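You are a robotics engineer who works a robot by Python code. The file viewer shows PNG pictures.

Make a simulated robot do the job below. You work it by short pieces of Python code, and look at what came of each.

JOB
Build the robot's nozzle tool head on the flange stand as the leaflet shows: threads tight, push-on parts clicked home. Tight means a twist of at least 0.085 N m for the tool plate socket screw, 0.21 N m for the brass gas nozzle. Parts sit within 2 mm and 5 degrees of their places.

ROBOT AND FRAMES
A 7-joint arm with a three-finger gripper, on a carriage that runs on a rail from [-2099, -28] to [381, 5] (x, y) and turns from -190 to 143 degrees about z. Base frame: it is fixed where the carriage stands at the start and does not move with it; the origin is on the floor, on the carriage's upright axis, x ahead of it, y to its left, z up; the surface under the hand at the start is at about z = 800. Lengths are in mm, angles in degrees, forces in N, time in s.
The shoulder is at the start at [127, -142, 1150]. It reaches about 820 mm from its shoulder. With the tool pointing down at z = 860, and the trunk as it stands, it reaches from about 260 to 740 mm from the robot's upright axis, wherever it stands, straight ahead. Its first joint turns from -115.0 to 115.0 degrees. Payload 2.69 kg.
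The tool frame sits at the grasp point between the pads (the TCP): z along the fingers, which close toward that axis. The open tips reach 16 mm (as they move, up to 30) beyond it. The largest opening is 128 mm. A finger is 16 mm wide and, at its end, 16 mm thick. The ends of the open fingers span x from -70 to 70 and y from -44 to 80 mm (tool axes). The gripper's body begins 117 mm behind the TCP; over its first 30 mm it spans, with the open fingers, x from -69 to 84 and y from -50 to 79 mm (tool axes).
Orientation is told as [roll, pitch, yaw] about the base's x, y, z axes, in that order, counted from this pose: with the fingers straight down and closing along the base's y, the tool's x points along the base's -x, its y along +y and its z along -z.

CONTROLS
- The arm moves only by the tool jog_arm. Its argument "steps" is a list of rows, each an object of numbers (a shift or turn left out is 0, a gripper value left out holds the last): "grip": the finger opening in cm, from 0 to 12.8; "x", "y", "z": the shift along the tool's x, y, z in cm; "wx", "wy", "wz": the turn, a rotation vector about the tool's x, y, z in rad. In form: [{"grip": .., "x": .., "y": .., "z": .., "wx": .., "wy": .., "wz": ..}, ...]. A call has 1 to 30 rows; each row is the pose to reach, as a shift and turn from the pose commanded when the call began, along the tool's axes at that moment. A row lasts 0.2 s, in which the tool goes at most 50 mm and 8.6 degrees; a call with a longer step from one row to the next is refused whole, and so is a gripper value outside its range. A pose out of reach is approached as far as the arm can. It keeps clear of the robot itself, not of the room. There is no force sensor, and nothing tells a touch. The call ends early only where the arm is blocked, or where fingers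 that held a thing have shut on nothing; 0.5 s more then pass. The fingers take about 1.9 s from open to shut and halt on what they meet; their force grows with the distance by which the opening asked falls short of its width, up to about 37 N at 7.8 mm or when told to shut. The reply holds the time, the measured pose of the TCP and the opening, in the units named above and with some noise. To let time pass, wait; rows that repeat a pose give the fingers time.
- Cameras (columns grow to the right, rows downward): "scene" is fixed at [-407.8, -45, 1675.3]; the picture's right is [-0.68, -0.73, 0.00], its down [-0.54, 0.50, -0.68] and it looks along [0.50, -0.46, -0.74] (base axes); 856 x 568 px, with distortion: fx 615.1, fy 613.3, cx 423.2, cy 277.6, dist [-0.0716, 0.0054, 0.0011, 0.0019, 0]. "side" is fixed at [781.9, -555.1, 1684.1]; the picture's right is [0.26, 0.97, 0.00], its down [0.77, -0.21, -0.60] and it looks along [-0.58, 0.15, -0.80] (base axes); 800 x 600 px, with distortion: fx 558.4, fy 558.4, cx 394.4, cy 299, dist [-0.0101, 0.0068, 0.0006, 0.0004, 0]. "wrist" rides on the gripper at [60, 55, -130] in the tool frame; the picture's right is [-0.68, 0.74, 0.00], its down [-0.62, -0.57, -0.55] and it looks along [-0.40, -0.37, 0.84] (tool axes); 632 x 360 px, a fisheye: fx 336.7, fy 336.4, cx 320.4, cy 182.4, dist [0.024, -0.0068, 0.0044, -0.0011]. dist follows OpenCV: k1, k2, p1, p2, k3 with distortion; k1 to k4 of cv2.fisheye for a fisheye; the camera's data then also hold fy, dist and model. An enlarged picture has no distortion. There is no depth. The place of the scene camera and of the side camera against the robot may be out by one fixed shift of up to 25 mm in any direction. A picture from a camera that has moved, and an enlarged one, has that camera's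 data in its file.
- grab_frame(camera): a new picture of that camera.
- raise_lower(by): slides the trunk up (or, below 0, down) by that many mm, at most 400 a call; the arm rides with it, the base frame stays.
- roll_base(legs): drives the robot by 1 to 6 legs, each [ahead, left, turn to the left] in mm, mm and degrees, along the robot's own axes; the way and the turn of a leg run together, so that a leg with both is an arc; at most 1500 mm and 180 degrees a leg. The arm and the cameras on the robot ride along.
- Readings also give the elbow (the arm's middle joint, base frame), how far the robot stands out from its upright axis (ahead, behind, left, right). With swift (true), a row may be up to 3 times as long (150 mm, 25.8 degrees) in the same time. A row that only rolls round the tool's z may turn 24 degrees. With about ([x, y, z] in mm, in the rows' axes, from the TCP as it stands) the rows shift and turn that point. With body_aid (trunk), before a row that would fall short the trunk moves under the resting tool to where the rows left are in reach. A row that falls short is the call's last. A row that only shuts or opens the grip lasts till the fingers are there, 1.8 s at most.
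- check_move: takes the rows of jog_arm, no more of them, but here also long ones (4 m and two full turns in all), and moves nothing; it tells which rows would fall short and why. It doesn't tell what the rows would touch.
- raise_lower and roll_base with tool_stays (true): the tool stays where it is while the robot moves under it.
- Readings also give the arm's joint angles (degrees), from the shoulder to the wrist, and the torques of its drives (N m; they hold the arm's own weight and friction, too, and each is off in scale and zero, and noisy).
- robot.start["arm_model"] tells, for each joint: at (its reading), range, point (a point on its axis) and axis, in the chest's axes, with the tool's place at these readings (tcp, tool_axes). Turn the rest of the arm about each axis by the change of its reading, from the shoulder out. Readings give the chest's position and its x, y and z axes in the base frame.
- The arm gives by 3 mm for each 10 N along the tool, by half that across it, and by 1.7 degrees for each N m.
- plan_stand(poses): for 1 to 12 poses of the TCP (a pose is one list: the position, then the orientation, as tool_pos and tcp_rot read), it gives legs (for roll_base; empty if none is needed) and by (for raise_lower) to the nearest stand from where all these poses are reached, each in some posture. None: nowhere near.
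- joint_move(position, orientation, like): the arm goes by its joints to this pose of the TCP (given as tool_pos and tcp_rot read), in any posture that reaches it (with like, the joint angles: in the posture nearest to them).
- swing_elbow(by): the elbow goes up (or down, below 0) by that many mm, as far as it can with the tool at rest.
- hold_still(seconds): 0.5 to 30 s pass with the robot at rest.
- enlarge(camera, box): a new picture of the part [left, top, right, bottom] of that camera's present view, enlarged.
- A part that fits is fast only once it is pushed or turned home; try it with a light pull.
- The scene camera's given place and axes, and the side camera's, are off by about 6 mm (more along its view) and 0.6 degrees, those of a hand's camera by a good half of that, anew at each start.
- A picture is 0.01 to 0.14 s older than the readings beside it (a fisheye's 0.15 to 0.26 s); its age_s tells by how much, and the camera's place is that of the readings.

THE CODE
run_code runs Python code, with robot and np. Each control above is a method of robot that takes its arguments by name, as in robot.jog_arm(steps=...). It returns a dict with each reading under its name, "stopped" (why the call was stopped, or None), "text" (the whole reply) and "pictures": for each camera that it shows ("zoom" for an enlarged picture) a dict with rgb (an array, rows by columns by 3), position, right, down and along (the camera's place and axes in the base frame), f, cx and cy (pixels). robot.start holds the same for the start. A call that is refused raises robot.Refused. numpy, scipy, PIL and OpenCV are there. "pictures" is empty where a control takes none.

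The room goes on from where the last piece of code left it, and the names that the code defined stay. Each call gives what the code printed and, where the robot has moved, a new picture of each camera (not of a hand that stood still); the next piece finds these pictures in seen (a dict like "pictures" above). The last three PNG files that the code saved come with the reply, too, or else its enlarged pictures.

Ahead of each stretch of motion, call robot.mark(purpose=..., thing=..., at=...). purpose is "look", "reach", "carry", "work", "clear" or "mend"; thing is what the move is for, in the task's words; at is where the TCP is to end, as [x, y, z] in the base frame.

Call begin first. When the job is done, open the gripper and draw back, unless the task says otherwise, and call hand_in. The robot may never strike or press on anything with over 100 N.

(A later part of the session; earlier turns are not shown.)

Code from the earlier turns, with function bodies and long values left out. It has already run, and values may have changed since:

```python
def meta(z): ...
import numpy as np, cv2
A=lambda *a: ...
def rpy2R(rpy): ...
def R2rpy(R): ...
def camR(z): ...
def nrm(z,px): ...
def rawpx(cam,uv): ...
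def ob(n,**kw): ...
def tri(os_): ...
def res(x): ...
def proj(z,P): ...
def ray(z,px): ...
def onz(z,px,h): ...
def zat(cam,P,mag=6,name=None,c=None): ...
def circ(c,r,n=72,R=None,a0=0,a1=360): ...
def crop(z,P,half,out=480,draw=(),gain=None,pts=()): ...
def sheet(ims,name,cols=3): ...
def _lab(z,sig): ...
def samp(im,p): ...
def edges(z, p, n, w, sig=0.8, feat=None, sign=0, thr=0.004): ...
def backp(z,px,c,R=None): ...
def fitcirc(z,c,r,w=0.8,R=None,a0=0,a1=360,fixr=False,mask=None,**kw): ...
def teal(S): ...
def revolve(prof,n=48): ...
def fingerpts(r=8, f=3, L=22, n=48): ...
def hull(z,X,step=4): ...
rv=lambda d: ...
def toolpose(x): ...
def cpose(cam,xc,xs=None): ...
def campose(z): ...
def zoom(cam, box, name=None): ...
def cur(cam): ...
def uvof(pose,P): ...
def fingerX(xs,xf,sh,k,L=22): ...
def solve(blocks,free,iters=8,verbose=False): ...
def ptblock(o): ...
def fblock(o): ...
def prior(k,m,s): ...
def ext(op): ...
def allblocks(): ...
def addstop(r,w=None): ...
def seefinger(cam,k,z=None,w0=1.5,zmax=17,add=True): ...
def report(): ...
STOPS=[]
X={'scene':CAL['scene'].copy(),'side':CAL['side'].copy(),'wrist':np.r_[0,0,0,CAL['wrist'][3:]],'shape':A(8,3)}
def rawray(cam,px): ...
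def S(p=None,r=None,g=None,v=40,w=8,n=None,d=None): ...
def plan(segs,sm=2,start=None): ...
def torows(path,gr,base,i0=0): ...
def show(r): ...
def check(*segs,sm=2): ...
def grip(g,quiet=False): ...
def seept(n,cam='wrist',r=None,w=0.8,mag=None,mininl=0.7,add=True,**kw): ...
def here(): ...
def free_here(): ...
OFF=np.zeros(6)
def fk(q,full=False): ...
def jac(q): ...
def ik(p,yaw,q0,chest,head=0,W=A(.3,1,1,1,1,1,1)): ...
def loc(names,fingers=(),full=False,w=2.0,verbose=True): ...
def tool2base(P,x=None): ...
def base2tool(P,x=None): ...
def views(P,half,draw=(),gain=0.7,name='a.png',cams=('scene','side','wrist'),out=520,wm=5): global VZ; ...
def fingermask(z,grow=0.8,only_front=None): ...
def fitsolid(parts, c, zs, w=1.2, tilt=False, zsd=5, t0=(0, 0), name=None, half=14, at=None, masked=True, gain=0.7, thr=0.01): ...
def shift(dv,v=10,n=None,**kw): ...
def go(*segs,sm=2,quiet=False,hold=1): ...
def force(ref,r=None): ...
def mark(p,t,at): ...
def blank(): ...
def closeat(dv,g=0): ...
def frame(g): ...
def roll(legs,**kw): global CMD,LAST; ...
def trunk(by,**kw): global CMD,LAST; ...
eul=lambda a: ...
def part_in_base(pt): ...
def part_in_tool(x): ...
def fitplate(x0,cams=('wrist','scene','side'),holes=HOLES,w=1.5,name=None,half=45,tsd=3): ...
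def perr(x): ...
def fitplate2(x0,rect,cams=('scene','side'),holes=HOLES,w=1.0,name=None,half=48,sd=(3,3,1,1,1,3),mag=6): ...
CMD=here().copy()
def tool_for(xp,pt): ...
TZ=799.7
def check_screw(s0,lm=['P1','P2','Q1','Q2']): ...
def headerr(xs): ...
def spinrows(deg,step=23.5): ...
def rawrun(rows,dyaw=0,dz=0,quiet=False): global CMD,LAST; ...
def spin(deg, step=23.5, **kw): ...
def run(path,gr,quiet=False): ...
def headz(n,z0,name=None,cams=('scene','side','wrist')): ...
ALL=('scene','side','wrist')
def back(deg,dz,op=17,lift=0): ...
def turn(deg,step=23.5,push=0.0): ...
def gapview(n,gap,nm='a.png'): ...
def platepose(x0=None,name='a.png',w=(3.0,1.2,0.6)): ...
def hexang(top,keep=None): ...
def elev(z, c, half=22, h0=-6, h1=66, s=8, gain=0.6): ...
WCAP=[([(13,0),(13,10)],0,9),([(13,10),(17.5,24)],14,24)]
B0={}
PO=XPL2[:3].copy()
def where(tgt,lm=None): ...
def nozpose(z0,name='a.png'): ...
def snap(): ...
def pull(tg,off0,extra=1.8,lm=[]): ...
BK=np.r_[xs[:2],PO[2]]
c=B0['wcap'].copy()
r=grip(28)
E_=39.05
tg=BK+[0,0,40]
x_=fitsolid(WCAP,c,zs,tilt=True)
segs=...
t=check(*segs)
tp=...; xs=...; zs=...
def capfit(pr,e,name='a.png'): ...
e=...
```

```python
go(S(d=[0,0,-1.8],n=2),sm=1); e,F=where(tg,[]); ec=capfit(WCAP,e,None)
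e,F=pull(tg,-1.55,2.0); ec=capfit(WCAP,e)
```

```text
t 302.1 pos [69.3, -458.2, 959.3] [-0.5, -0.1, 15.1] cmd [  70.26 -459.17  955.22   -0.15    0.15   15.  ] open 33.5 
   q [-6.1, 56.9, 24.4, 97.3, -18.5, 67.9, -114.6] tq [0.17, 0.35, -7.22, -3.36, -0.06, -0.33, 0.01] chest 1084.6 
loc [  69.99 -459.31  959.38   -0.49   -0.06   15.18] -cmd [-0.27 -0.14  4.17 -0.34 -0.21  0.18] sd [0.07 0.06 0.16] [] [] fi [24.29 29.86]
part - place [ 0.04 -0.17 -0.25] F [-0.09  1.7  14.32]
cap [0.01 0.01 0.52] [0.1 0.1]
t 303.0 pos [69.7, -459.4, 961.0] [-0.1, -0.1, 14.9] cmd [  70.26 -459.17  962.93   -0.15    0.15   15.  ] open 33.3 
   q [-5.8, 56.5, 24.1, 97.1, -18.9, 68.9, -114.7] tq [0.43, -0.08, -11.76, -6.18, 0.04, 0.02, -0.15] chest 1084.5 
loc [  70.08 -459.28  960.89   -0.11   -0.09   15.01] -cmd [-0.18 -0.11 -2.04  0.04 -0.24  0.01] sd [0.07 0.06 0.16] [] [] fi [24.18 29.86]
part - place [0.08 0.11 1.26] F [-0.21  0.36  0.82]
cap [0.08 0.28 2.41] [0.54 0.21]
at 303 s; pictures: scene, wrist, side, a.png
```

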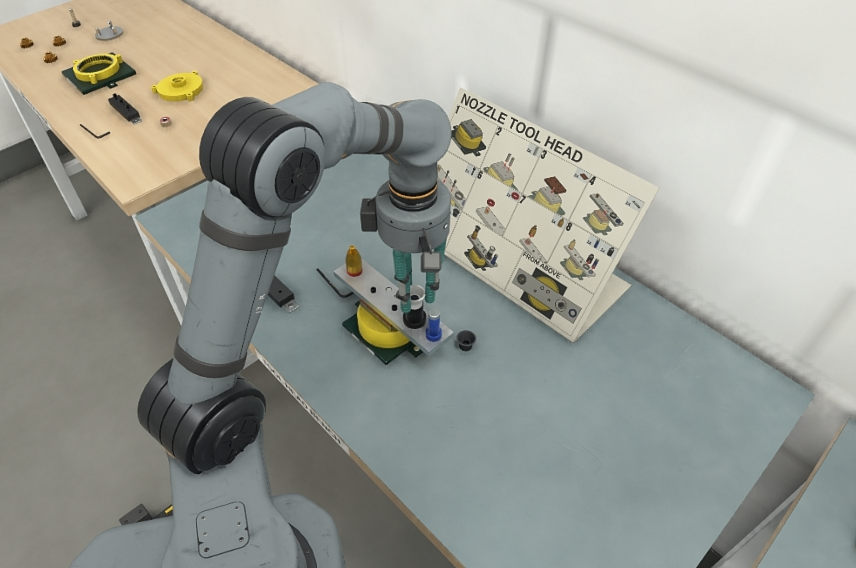

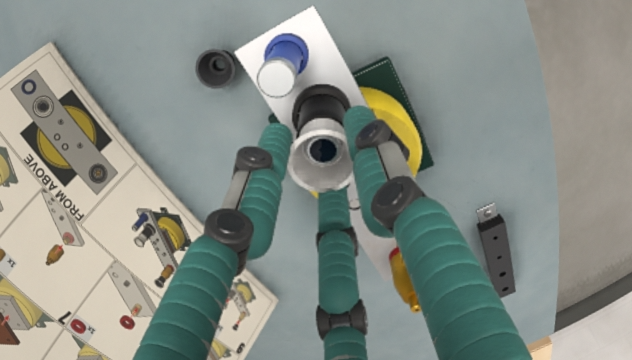

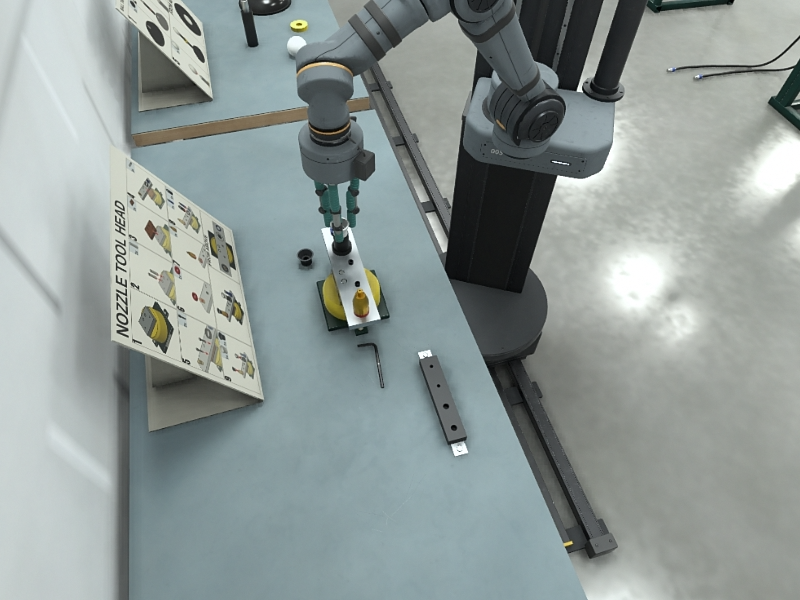

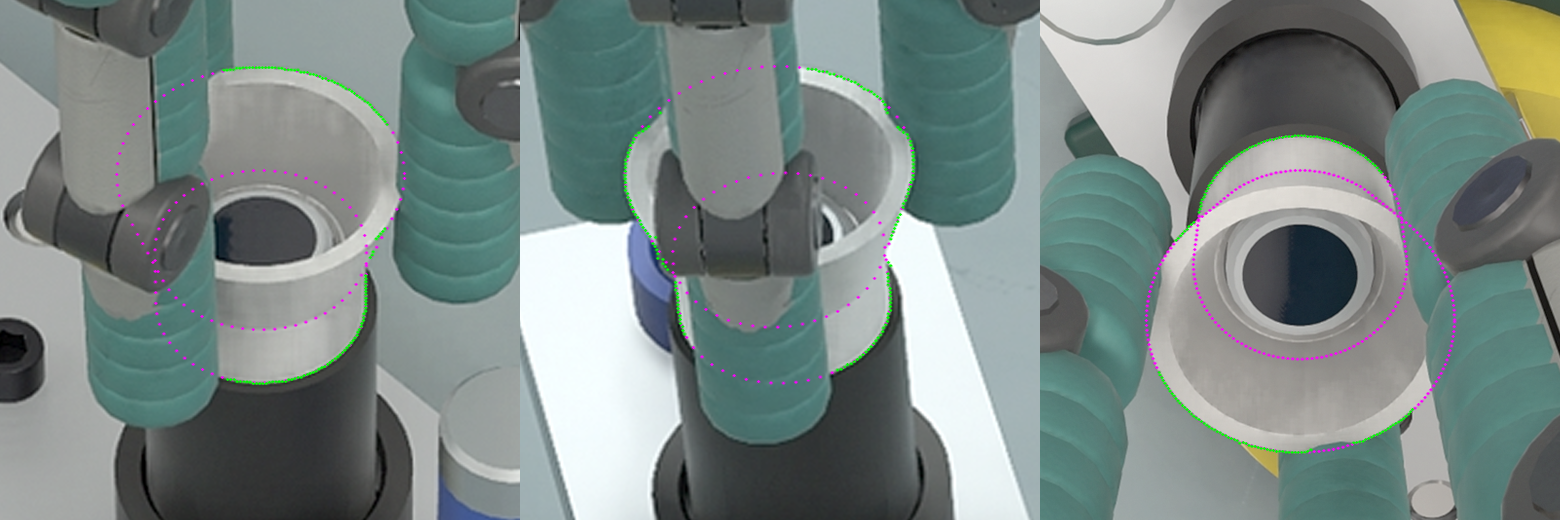

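```python
BODY=[([(13.5,0),(14.5,1),(14.5,40)],0,40)]
views(BK+[0,0,34],22,draw=[circ(BK+[0,0,42.0],14.5,48),circ(BK+[0,0,10],18.8,48)],gain=.45,name='a.png',cams=('scene','wrist'),out=760)
for k,a0,a1 in (('scene',120,200),('wrist',110,195)):
    f=fitcirc(VZ[k],BK+[0,0,42.0],14.5,w=0.7,a0=a0,a1=a1,fixr=True,thr=0.002); print(k,None if f is None else (f['c']-BK,f['inl']))
```

```text
scene (array([ 0.12,  0.08, 42.  ]), np.float64(0.9333333333333333))
wrist (array([ 0.19,  0.21, 42.  ]), np.float64(0.9444444444444444))
at 303 s; pictures: a.png
```

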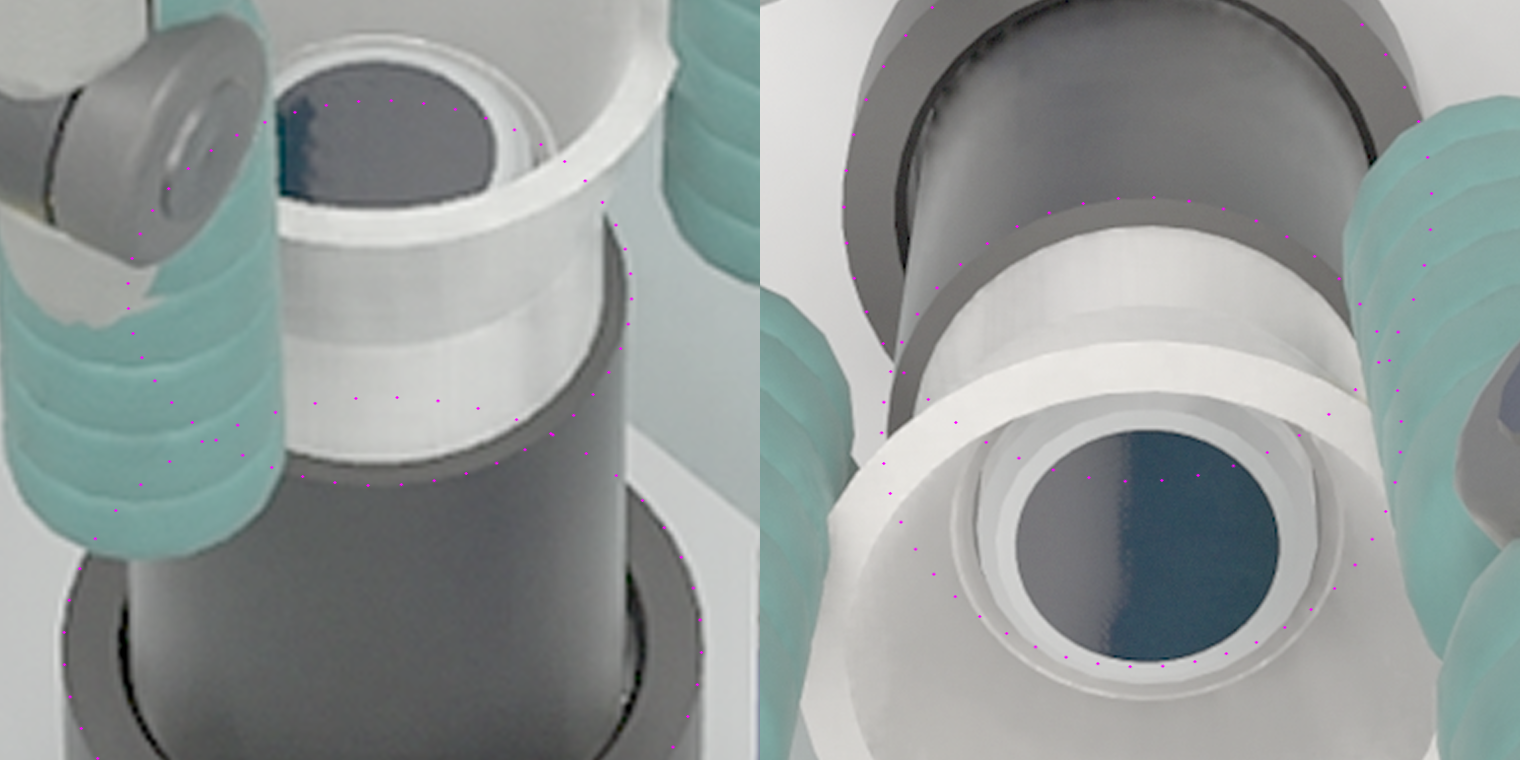

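```python
mark('mend','black cylinder with white cap',BK+[0,0,78])
go(S(d=[0,0,13],v=6),sm=1,hold=2); loc([],fingers=ALL)
e=tool2base([0,0,78.3]); zs=[zat(k,e+[0,0,26],6 if k!='wrist' else 4) for k in ALL]
COMBO=[(BODY[0][0],0,38)]+[([(r_,h_+40.4) for r_,h_ in p],a+40.4,b+40.4) for p,a,b in WCAP[1:]]
xs=fitsolid(COMBO,e,zs,name='a.png',half=42,at=26,tilt=True,w=1.0); tp=base2tool(xs[:3]); print(xs[:3]-BK,xs[3:],tp); ref=len(STOPS)-1; off0=(here()-CMD)[2]
```

```text
t 304.3 pos [69.6, -460.9, 975.0] [-0.1, 0.0, 14.9] cmd [  70.26 -459.17  975.93   -0.15    0.15   15.  ] open 33.3 
   q [-4.8, 55.4, 22.9, 95.7, -20.0, 72.2, -115.6] tq [0.21, 0.06, -11.58, -6.21, 0.01, -0.11, -0.05] chest 1084.7 
loc [  69.98 -459.92  974.74   -0.14    0.01   14.99] -cmd [-0.28 -0.75 -1.19  0.01 -0.14 -0.01] sd [0.07 0.06 0.16] [] [] fi [24.17 29.82]
[-0.1  -0.28 15.9 ] [0.3  0.15] [-0.01  0.45 78.28]
at 304 s; pictures: scene, wrist, side, a.png
```

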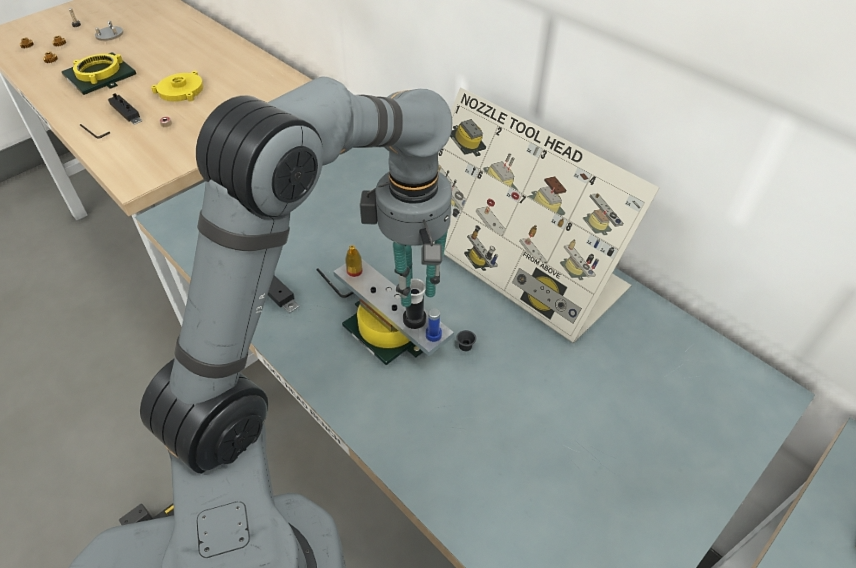

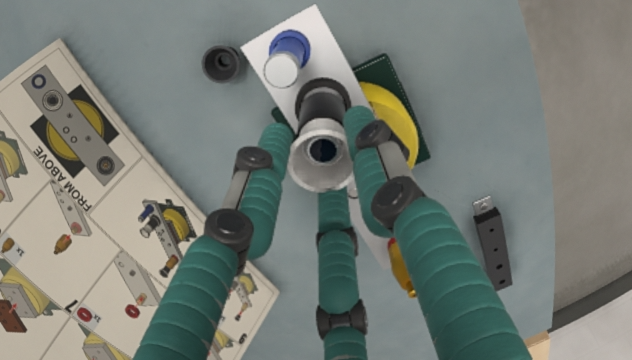

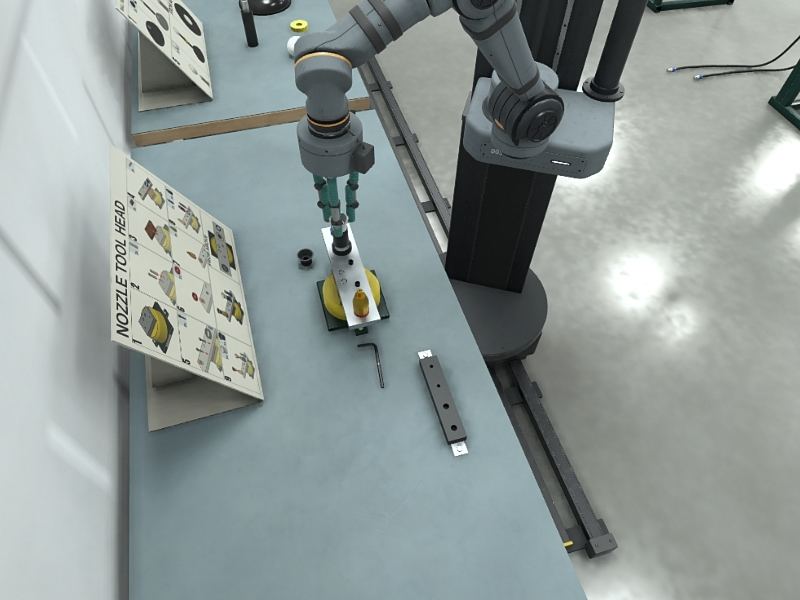

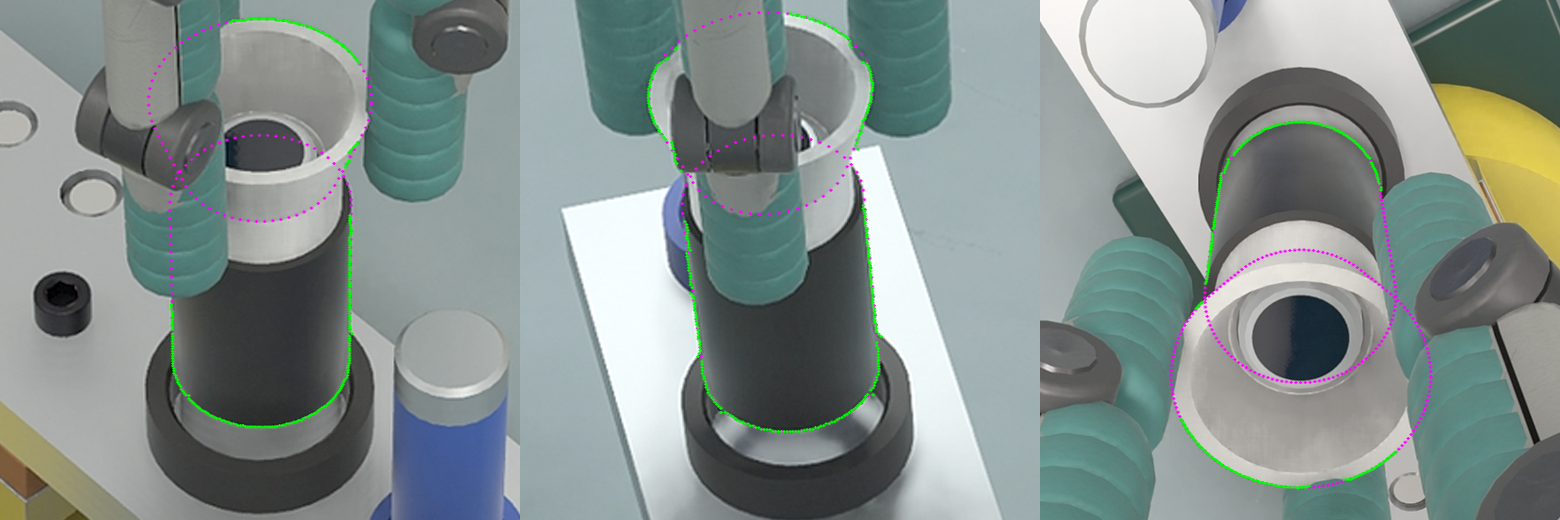

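```python
import inspect
mark('mend','black cylinder with white cap',CMD[:3]+[0.1,0.28,-15.9])
go(S(d=[0.1,0.28,-9.5],n=3),sm=1)
e,F=where(BK,[])
zs=[zat(k,BK+[0,0,35],6 if k!='wrist' else 4.5) for k in ALL]
xs=fitsolid(COMBO,BK+e,zs,name='a.png',half=48,at=30,tilt=True,w=0.8); print(xs[:3]-BK,xs[3:])
```

```text
t 305.4 pos [70.7, -458.3, 965.2] [-0.2, 0.1, 14.9] cmd [  70.36 -458.89  966.43   -0.15    0.15   15.  ] open 33.3 
   q [-5.5, 56.0, 23.7, 96.9, -19.2, 69.5, -114.6] tq [-0.47, 0.02, -12.1, -5.69, 0.25, 0.14, -0.07] chest 1084.7 
loc [  70.64 -459.39  964.62   -0.2     0.12   14.97] -cmd [ 0.29 -0.5  -1.81 -0.05 -0.03 -0.03] sd [0.07 0.06 0.16] [] [] fi [24.17 29.84]
part - place [0.44 0.13 5.77] F [-0.73 -1.1  -0.89]
[-0.06  0.32  5.78] [0.36 0.68]
at 305 s; pictures: scene, wrist, side, a.png
```

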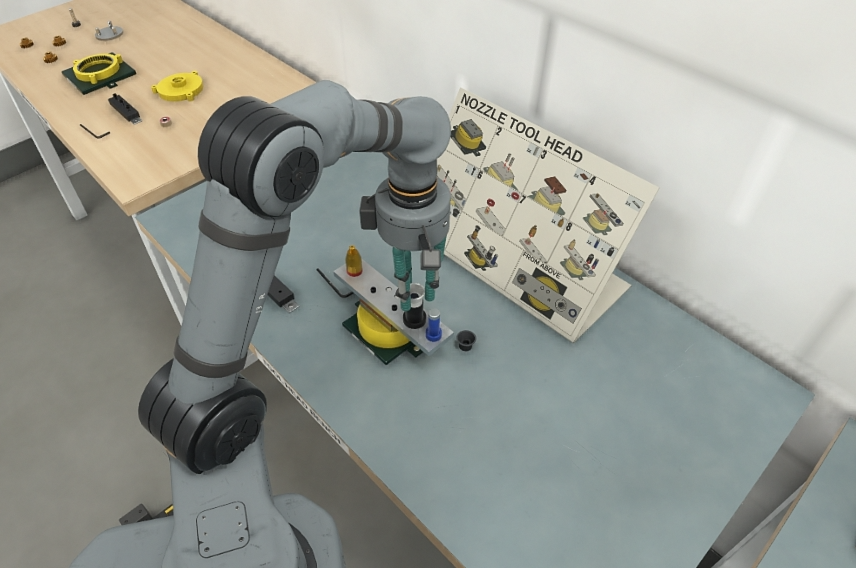

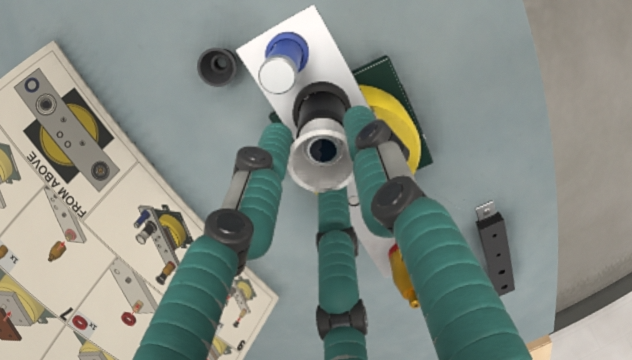

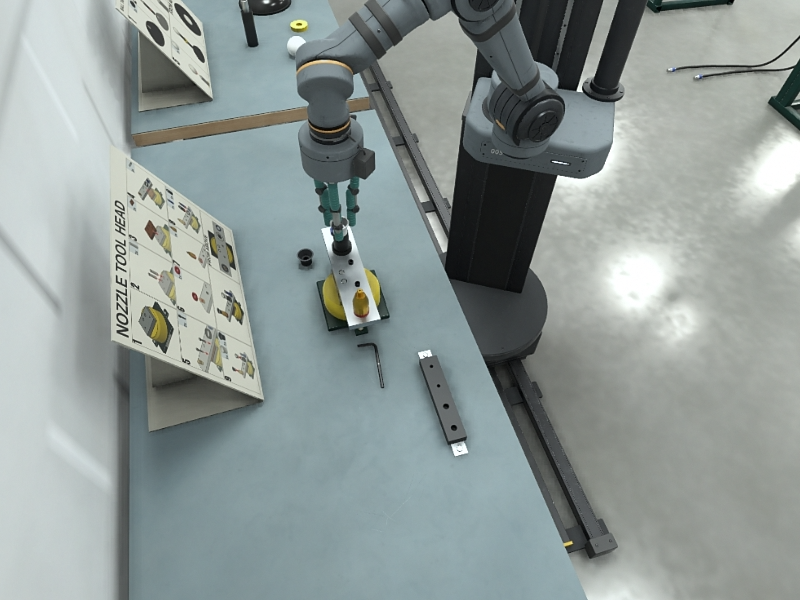

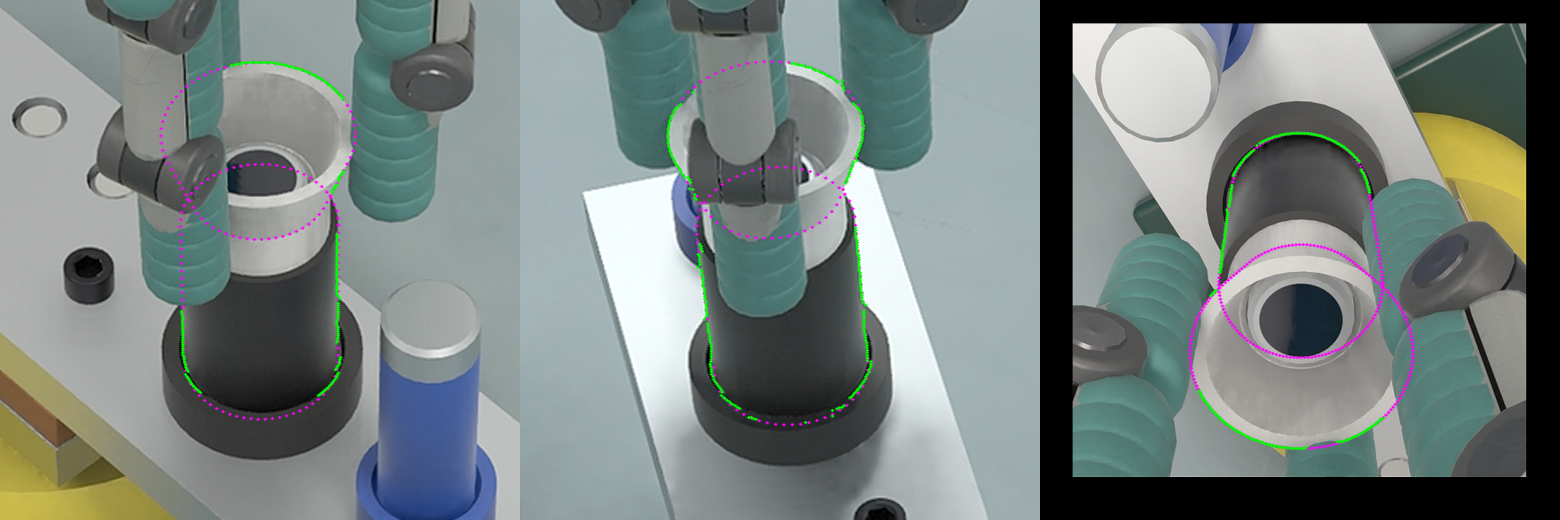

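```python
off0=(here()-CMD)[2]; ref=len(STOPS)-1
mark('work','black cylinder with white cap',CMD[:3]+[-0.2,-0.1,-5.8])
go(S(d=[-0.2,-0.1,-10.3],n=4),sm=1)
e,F=where(BK,[])
zs=[zat(k,BK+[0,0,35],6 if k!='wrist' else 4.5) for k in ALL]
xs=fitsolid(COMBO,BK+e,zs,name='a.png',half=48,at=30,tilt=True,w=0.8); print(xs[:3]-BK,xs[3:])
```

```text
t 306.7 pos [70.7, -459.1, 958.9] [-0.4, 0.0, 15.1] cmd [  70.16 -458.99  956.13   -0.15    0.15   15.  ] open 33.3 
   q [-5.7, 56.3, 24.4, 97.4, -18.6, 68.0, -114.4] tq [-0.14, -0.55, -8.12, -4.11, 0.38, -0.42, -0.05] chest 1083.7 
loc [  70.12 -459.34  959.02   -0.33    0.03   15.14] -cmd [-0.04 -0.35  2.89 -0.18 -0.12  0.14] sd [0.07 0.06 0.16] [] [] fi [24.13 29.81]
part - place [0.08 0.04 0.17] F [-1.03  2.59 11.77]
[-0.05  0.01  0.17] [0.02 0.1 ]
at 307 s; pictures: scene, wrist, side, a.png
```

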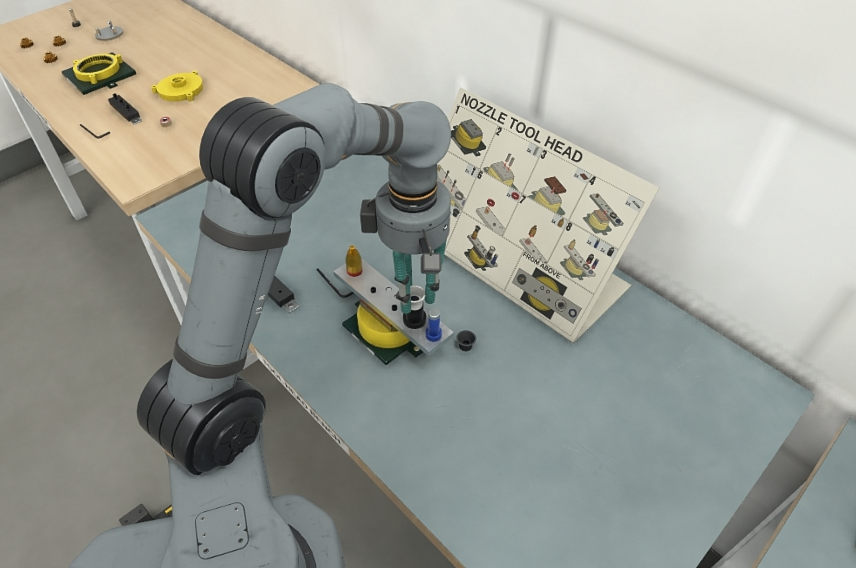

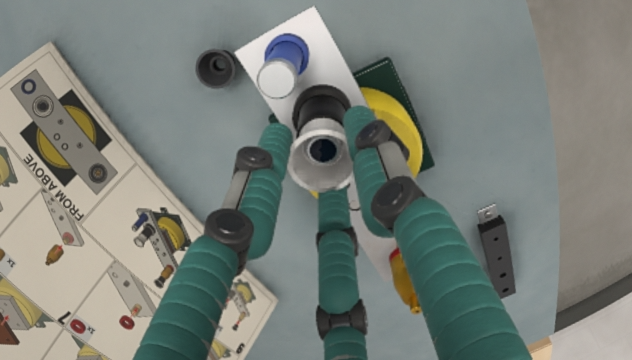

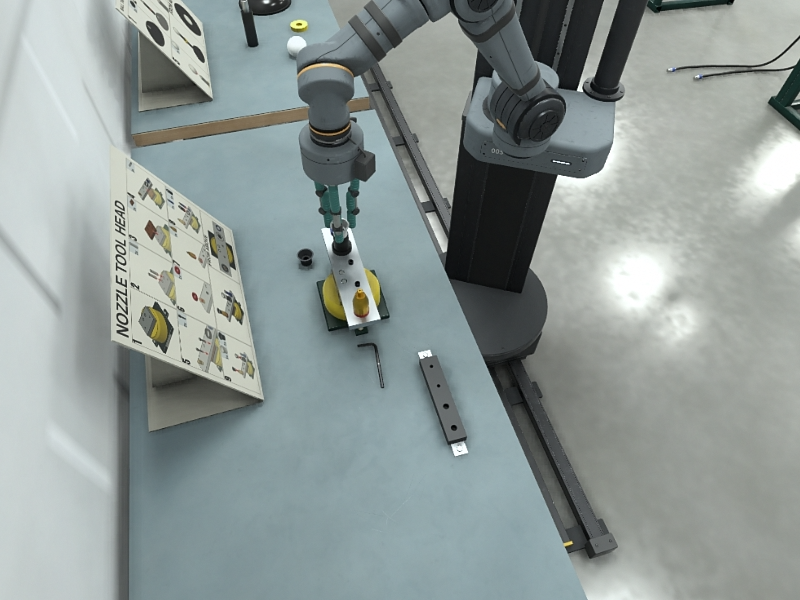

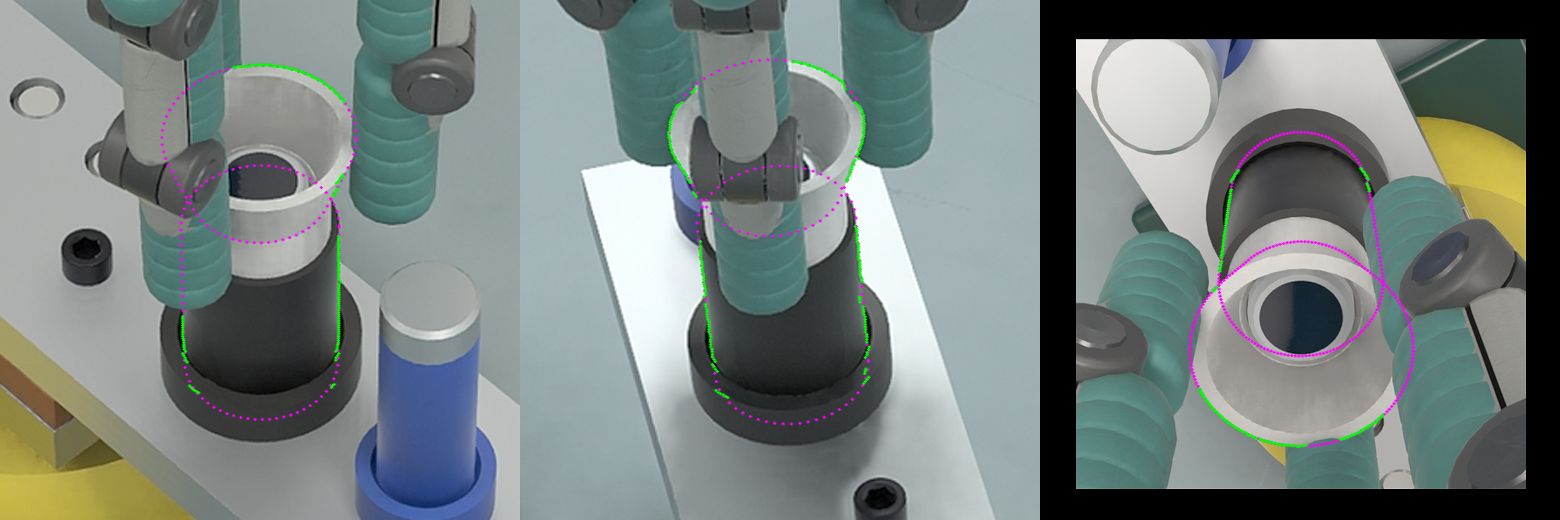

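```python
e,F=pull(BK,-1.5,0.9)
zs=[zat(k,BK+[0,0,35],6 if k!='wrist' else 4.5) for k in ALL]
xs=fitsolid(COMBO,BK+e,zs,name='a.png',half=48,at=30,tilt=True,w=0.8); print(xs[:3]-BK,xs[3:])
```

```text
t 307.6 pos [70.9, -459.3, 960.2] [-0.1, -0.1, 15.0] cmd [  70.16 -458.99  961.42   -0.15    0.15   15.  ] open 33.3 
   q [-5.4, 56.0, 24.2, 97.1, -19.0, 68.9, -114.4] tq [0.23, -0.56, -11.73, -6.22, 0.17, -0.12, -0.02] chest 1084.4 
loc [  70.72 -459.83  959.7    -0.09    0.05   15.04] -cmd [ 0.56 -0.84 -1.72  0.06 -0.1   0.04] sd [0.08 0.06 0.16] [] [] fi [24.13 29.87]
part - place [ 0.56 -0.14  0.86] F [0.03 1.25 0.83]
[ 0.45 -0.18  0.89] [0.21 0.25]
at 308 s; pictures: scene, wrist, side, a.png
```

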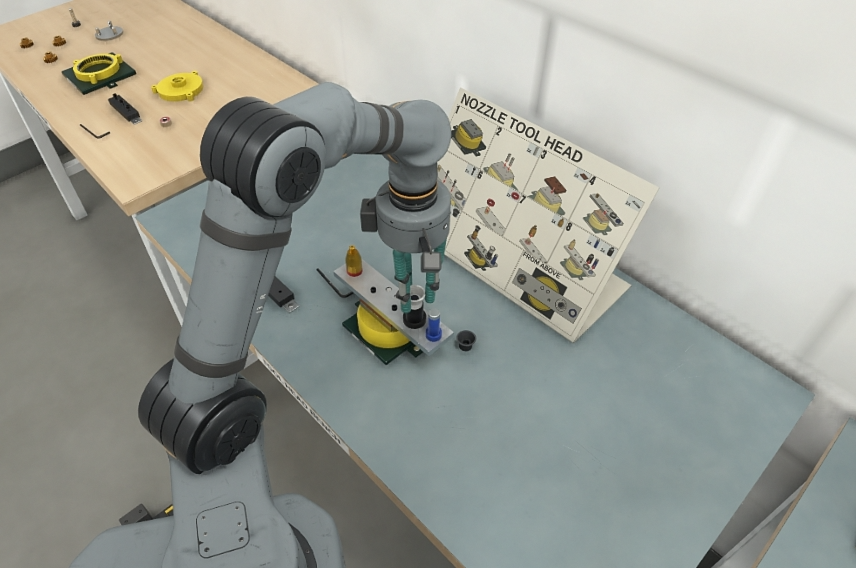

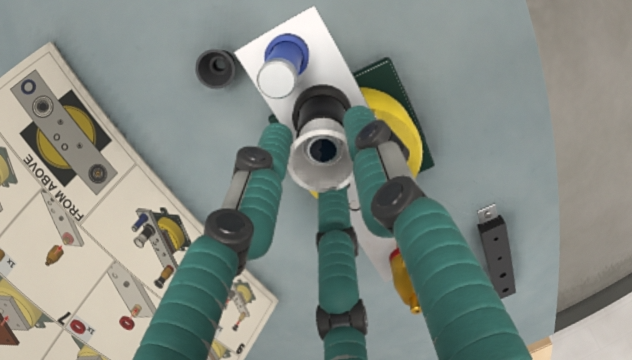

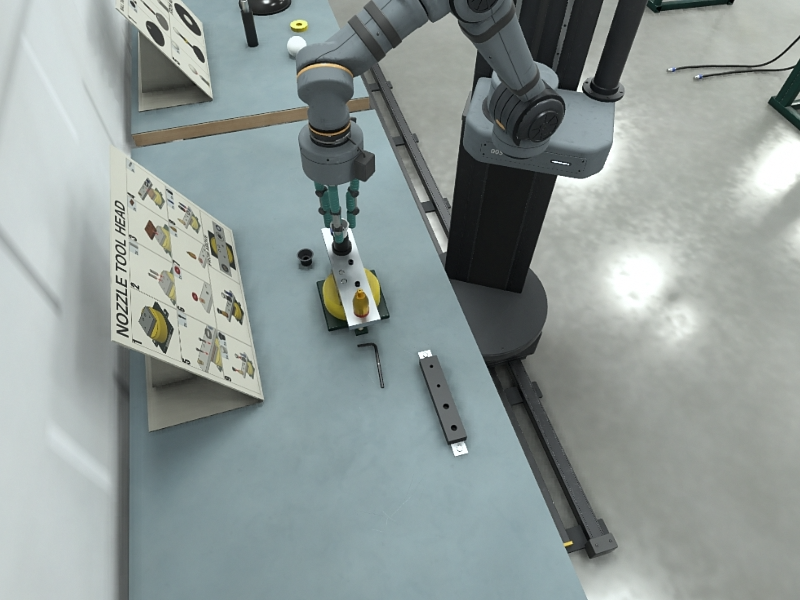

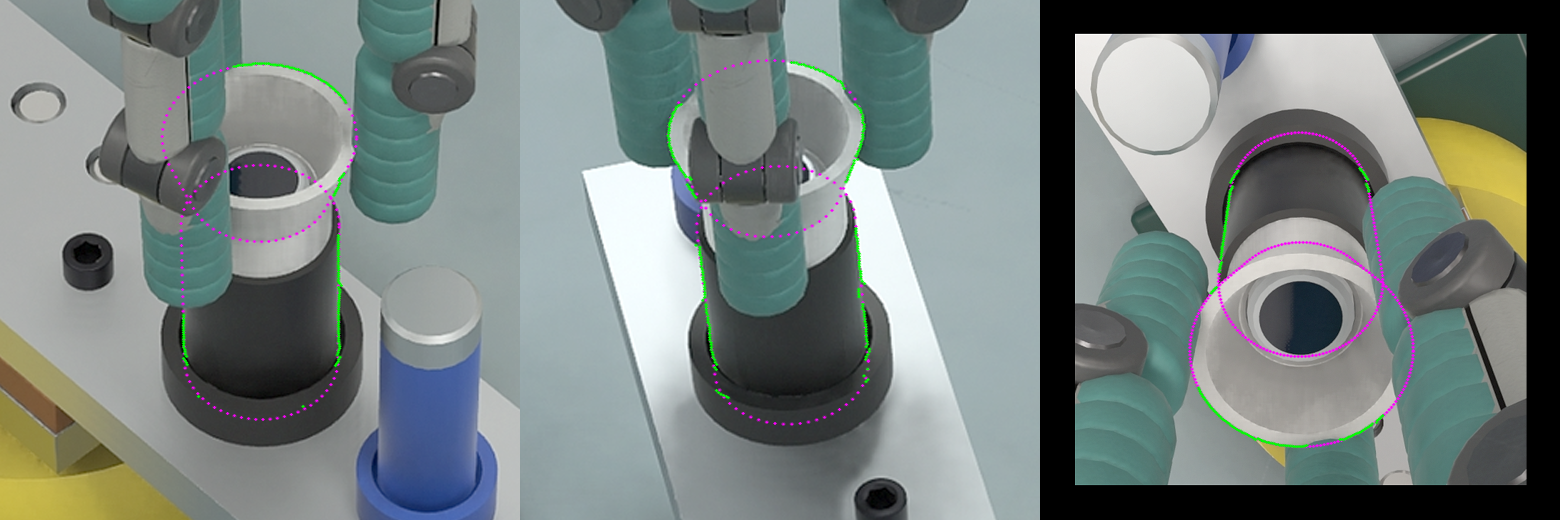

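```python
n=len(STOPS); print(n, STOPS[-1].keys())
for i in range(n-32,n):
    s=STOPS[i]; r=s['r']; k='st%d'%i
    c=s.get('cmd'); h=X.get(k)
    tq=np.array(r['joint torques'])
    print(i,'t',r.get('time'),'cmd',np.round(c[:3],2) if c is not None else None,'h-c',np.round((h-c)[:3],2) if (h is not None and c is not None) else None,'hz',None if h is None else round(h[2],2),'op',r.get('opening',r.get('gripper opening')),'tq',tq[[1,2,3,5]])
print(r.keys())
```

```text
145 dict_keys(['read', 'a', 'b', 'op', 'r', 'cmd'])
113 t 256.7 cmd [ 223.55 -456.01  924.47] h-c [ 0.55  0.09 -1.4 ] hz 923.07 op 34.9 tq [  0.32 -13.33  -5.76  -0.1 ]
114 t 259.3 cmd [ 223.55 -456.01  923.97] h-c [ 0.36 -0.34 -1.52] hz 922.45 op 27.0 tq [  0.37 -14.32  -7.38  -0.61]
115 t 260.1 cmd [ 223.55 -456.01  923.97] h-c [ 0.69 -0.27 -1.33] hz 922.64 op 27.0 tq [  0.58 -14.31  -6.21  -0.21]
116 t 261.0 cmd [ 223.55 -456.01  923.97] h-c [-0.63 -0.58 -1.63] hz 922.34 op 27.0 tq [  0.71 -14.44  -6.03  -0.02]
117 t 261.5 cmd [ 223.55 -456.01  923.97] h-c [-0.42 -0.45 -1.71] hz 922.26 op 37.5 tq [  0.41 -13.64  -6.12   0.  ]
118 t 265.4 cmd [ -17.75 -311.11  865.7 ] h-c [ 0.16 -0.13 -1.45] hz 864.25 op 34.5 tq [ 0.2  -8.5  -3.53 -0.07]
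119 t 266.5 cmd [ -18.15 -311.94  865.7 ] h-c [ 1.01 -0.95 -3.06] hz 862.64 op 17.6 tq [ 0.18 -9.04 -3.8  -0.01]
120 t 269.6 cmd [  26.22 -460.03  959.47] h-c [-0.95 -0.35 -1.7 ] hz 957.76 op 17.6 tq [ -0.02 -11.8   -6.13   0.1 ]
121 t 270.8 cmd [  26.82 -460.22  951.47] h-c [-0.39 -0.66 -1.34] hz 950.13 op 17.6 tq [  0.35 -12.15  -5.74  -0.15]
122 t 272.0 cmd [  26.59 -460.06  945.07] h-c [-0.28 -0.64 -0.29] hz 944.78 op 17.6 tq [  0.37 -11.12  -4.96  -0.1 ]
123 t 272.9 cmd [  26.59 -460.06  941.07] h-c [-0.75 -0.19  2.71] hz 943.78 op 17.6 tq [-0.63 -8.9  -4.27 -0.43]
124 t 273.8 cmd [  26.59 -460.06  946.98] h-c [-0.73 -0.23 -3.19] hz 943.79 op 17.6 tq [ -0.88 -12.6   -7.05  -0.25]
125 t 274.5 cmd [  26.59 -460.06  948.18] h-c [-0.67 -0.26 -4.34] hz 943.84 op 17.6 tq [  0.25 -13.94  -7.44  -0.09]
126 t 275.3 cmd [  26.59 -460.06  948.18] h-c [-0.39 -0.62 -1.26] hz 946.92 op 31.5 tq [ -0.09 -11.52  -5.83   0.05]
127 t 279.0 cmd [-237.69 -499.81  848.5 ] h-c [ 0.27 -0.12 -3.91] hz 844.59 op 45.6 tq [  0.26 -14.31  -4.96  -0.1 ]
128 t 280.1 cmd [-238.01 -500.05  850.  ] h-c [ 1.37 -0.11 -3.75] hz 846.25 op 28.4 tq [  0.13 -14.24  -5.35  -0.02]
129 t 284.4 cmd [  70.42 -459.    941.97] h-c [-0.62 -0.26 -1.74] hz 940.23 op 28.4 tq [ -0.19 -12.4   -6.09   0.08]
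130 t 285.5 cmd [  70.27 -458.94  934.97] h-c [-0.47 -0.5  -1.27] hz 933.69 op 28.4 tq [  0.34 -12.39  -5.74  -0.1 ]
131 t 287.0 cmd [  70.21 -458.78  923.5 ] h-c [-0.41 -0.29  4.01] hz 927.52 op 28.4 tq [-0.01 -7.37 -3.14 -0.32]
132 t 287.9 cmd [  70.21 -458.78  931.47] h-c [-0.42 -0.32 -3.95] hz 927.52 op 28.4 tq [ -0.3  -14.53  -6.91   0.1 ]
133 t 288.9 cmd [  70.21 -458.78  931.47] h-c [ 0.2   0.15 -1.73] hz 929.74 op 40.0 tq [  0.15 -11.96  -5.58  -0.03]
134 t 293.2 cmd [-189.97 -676.16  841.7 ] h-c [ 0.27 -0.12 -2.82] hz 838.88 op 50.3 tq [  0.41 -17.78  -6.07  -0.05]
135 t 294.4 cmd [-189.97 -676.16  841.7 ] h-c [ 0.02  0.22 -2.39] hz 839.31 op 34.1 tq [ -0.01 -17.45  -6.32  -0.02]
136 t 298.5 cmd [  70.41 -459.09  976.72] h-c [-0.3  -0.27 -1.52] hz 975.2 op 34.1 tq [ -0.1  -12.02  -6.21   0.09]
137 t 299.7 cmd [  70.32 -459.24  968.72] h-c [-0.21 -0.37 -1.88] hz 966.83 op 34.1 tq [  0.42 -11.72  -5.81  -0.08]
138 t 301.2 cmd [  70.26 -459.17  957.02] h-c [-0.29 -0.11  3.07] hz 960.09 op 34.1 tq [-0.28 -8.   -3.9  -0.09]
139 t 302.1 cmd [  70.26 -459.17  955.22] h-c [-0.27 -0.14  4.17] hz 959.38 op 33.5 tq [ 0.35 -7.22 -3.36 -0.33]
140 t 303.0 cmd [  70.26 -459.17  962.93] h-c [-0.18 -0.11 -2.04] hz 960.89 op 33.3 tq [ -0.08 -11.76  -6.18   0.02]
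141 t 304.3 cmd [  70.26 -459.17  975.93] h-c [-0.28 -0.75 -1.19] hz 974.74 op 33.3 tq [  0.06 -11.58  -6.21  -0.11]
142 t 305.4 cmd [  70.36 -458.89  966.43] h-c [ 0.29 -0.5  -1.81] hz 964.62 op 33.3 tq [  0.02 -12.1   -5.69   0.14]
143 t 306.7 cmd [  70.16 -458.99  956.13] h-c [-0.04 -0.35  2.89] hz 959.02 op 33.3 tq [-0.55 -8.12 -4.11 -0.42]
144 t 307.6 cmd [  70.16 -458.99  961.42] h-c [ 0.56 -0.84 -1.72] hz 959.7 op 33.3 tq [ -0.56 -11.73  -6.22  -0.12]
dict_keys(['stopped', 'text', 'time', 'tool_pos', 'tcp_rot', 'opening', 'joint angles', 'joint torques', 'elbow', "joints allow a turn about the tool's z of", 'trunk travel left (down, up)', 'robot x, y, heading', 'stands out', 'chest position', 'chest axes'])
at 308 s; pictures: none, as the robot has not moved
```

```python
mark('mend','black cylinder with white cap',CMD[:3]+[-0.15,0.15,0])
go(S(d=[0,0,12],n=2),S(d=[-0.15,0.15,22],n=2,g=24),S(d=[0,0,0],n=1),S(d=[0,0,-21],n=3),sm=1)
e,F=where(BK,[])
zs=[zat(k,BK+[0,0,45],6 if k!='wrist' else 4.5) for k in ALL]
xs=fitsolid(COMBO,BK+e,zs,name='a.png',half=48,at=30,tilt=True,w=0.8); print(xs[:3]-BK,xs[3:])
xb=fitsolid(BODY,xs[:3],zs,tilt=False,t0=xs[3:],w=0.8); xc=fitsolid(WCAP,xs[:3]+[0,0,40.4],zs,tilt=False,t0=xs[3:],w=0.8); print('body',xb[:3]-BK,'cap',xc[:3]-BK,xc[2]-xb[2])
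print(base2tool(xs[:3]),tp)
```

```text
t 309.9 pos [69.9, -460.3, 973.1] [-0.1, -0.1, 15.0] cmd [  70.01 -458.84  974.42   -0.15    0.15   15.  ] open 33.3 
   q [-4.3, 54.7, 22.8, 96.4, -19.8, 71.4, -115.2] tq [-0.18, 0.54, -12.17, -5.97, 0.03, -0.07, -0.09] chest 1084.6 
loc [  69.68 -459.88  972.39   -0.09   -0.06   15.06] -cmd [-0.33 -1.04 -2.03  0.06 -0.21  0.06] sd [0.07 0.06 0.16] [] [] fi [23.96 29.78]
part - place [-0.34 -0.15 13.54] F [ 0.78  0.73 -0.11]
[-0.44 -0.16 13.7 ] [0.25 0.06]
body [-0.45 -0.14 13.79] cap [-0.34 -0.38 53.93] 40.14320569226709
[ 0.09  0.47 78.12] [-0.01  0.45 78.28]
at 310 s; pictures: scene, wrist, side, a.png
```

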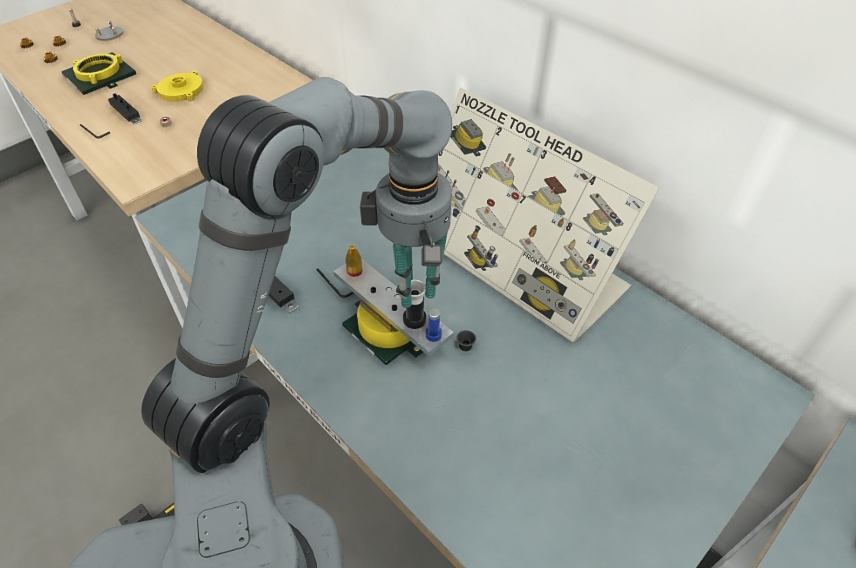

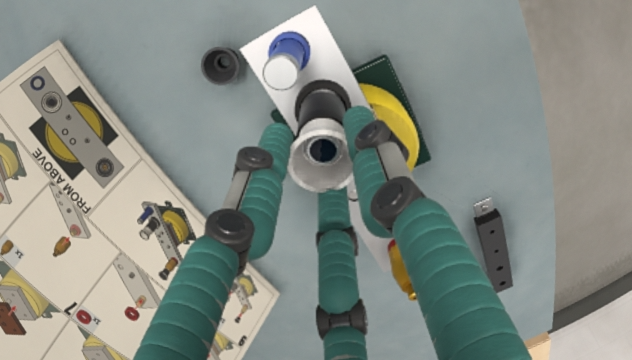

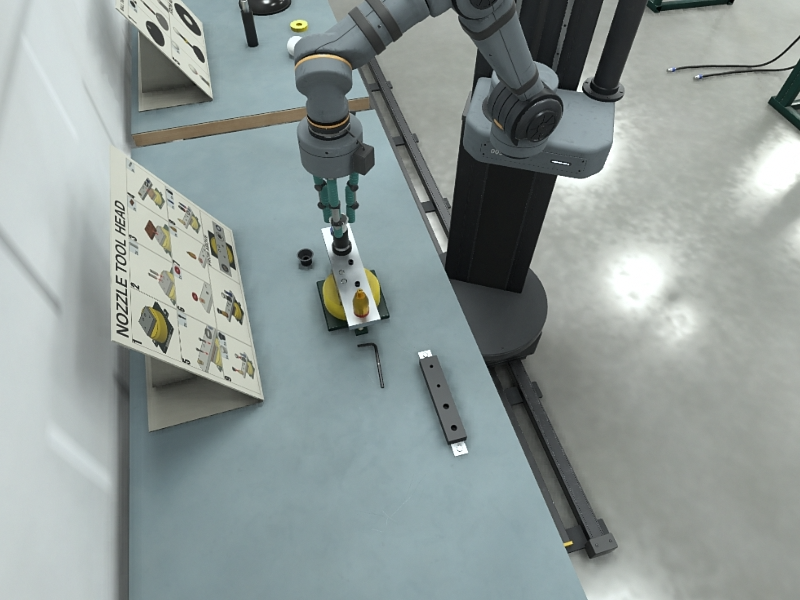

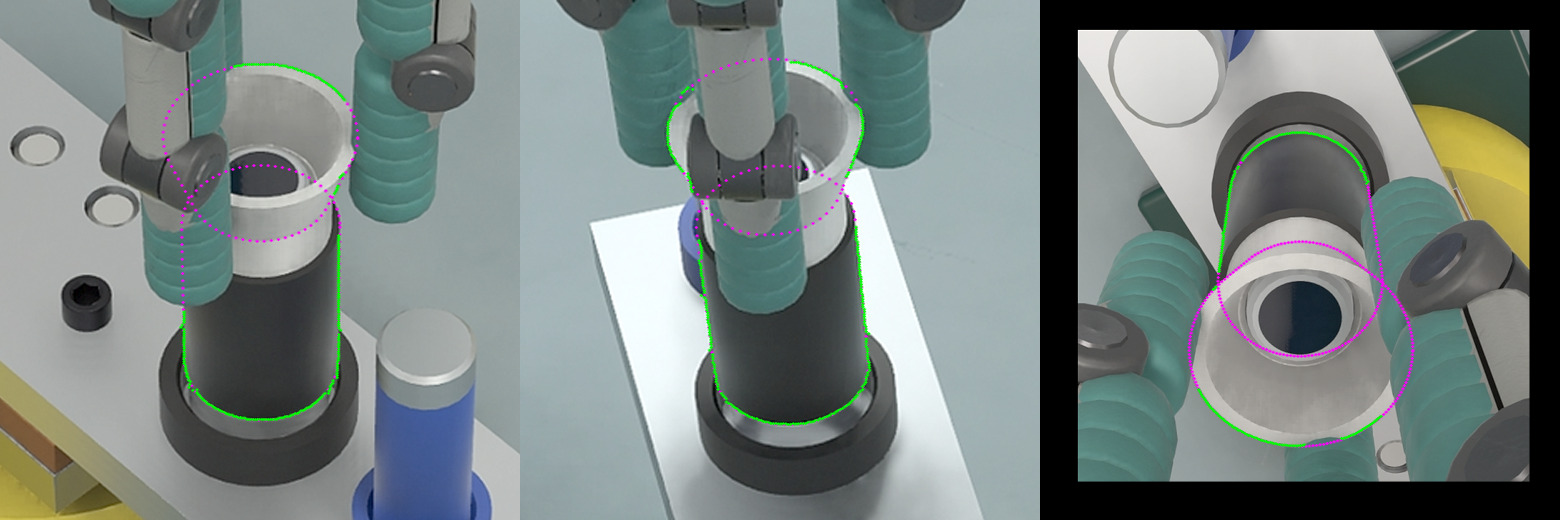

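```python
tp=base2tool(xs[:3]); ref=len(STOPS)-1; off0=(here()-CMD)[2]
def cyl(name='a.png'):
    global xs,zs
    zs=[zat(k,BK+[0,0,35],6 if k!='wrist' else 4.5) for k in ALL]
    xs=fitsolid(COMBO,tool2base(tp),zs,name=name,half=48,at=30,tilt=True,w=0.8); print('cyl',xs[:3]-BK,xs[3:])
go(S(d=[0.3,0.0,-7],n=2),S(d=[0,0,-7.0],n=3),sm=1)
e,F=where(BK,[]); cyl()
```

```text
t 311.4 pos [70.2, -458.0, 960.3] [-0.3, 0.0, 15.0] cmd [  70.31 -458.84  960.42   -0.15    0.15   15.  ] open 33.3 
   q [-5.2, 55.8, 23.7, 98.2, -18.5, 67.8, -114.1] tq [0.04, -0.06, -10.43, -4.83, -0.24, 0.53, -0.08] chest 1084.6 
loc [  70.05 -458.82  960.1    -0.36    0.01   15.  ] -cmd [-0.26  0.02 -0.33 -0.21 -0.14 -0.  ] sd [0.07 0.06 0.16] [] [] fi [23.95 29.83]
part - place [-0.06  0.52  1.4 ] F [ 1.25 -2.47  2.8 ]
cyl [-0.14  0.46  1.23] [0.01 0.21]
at 311 s; pictures: scene, wrist, side, a.png
```

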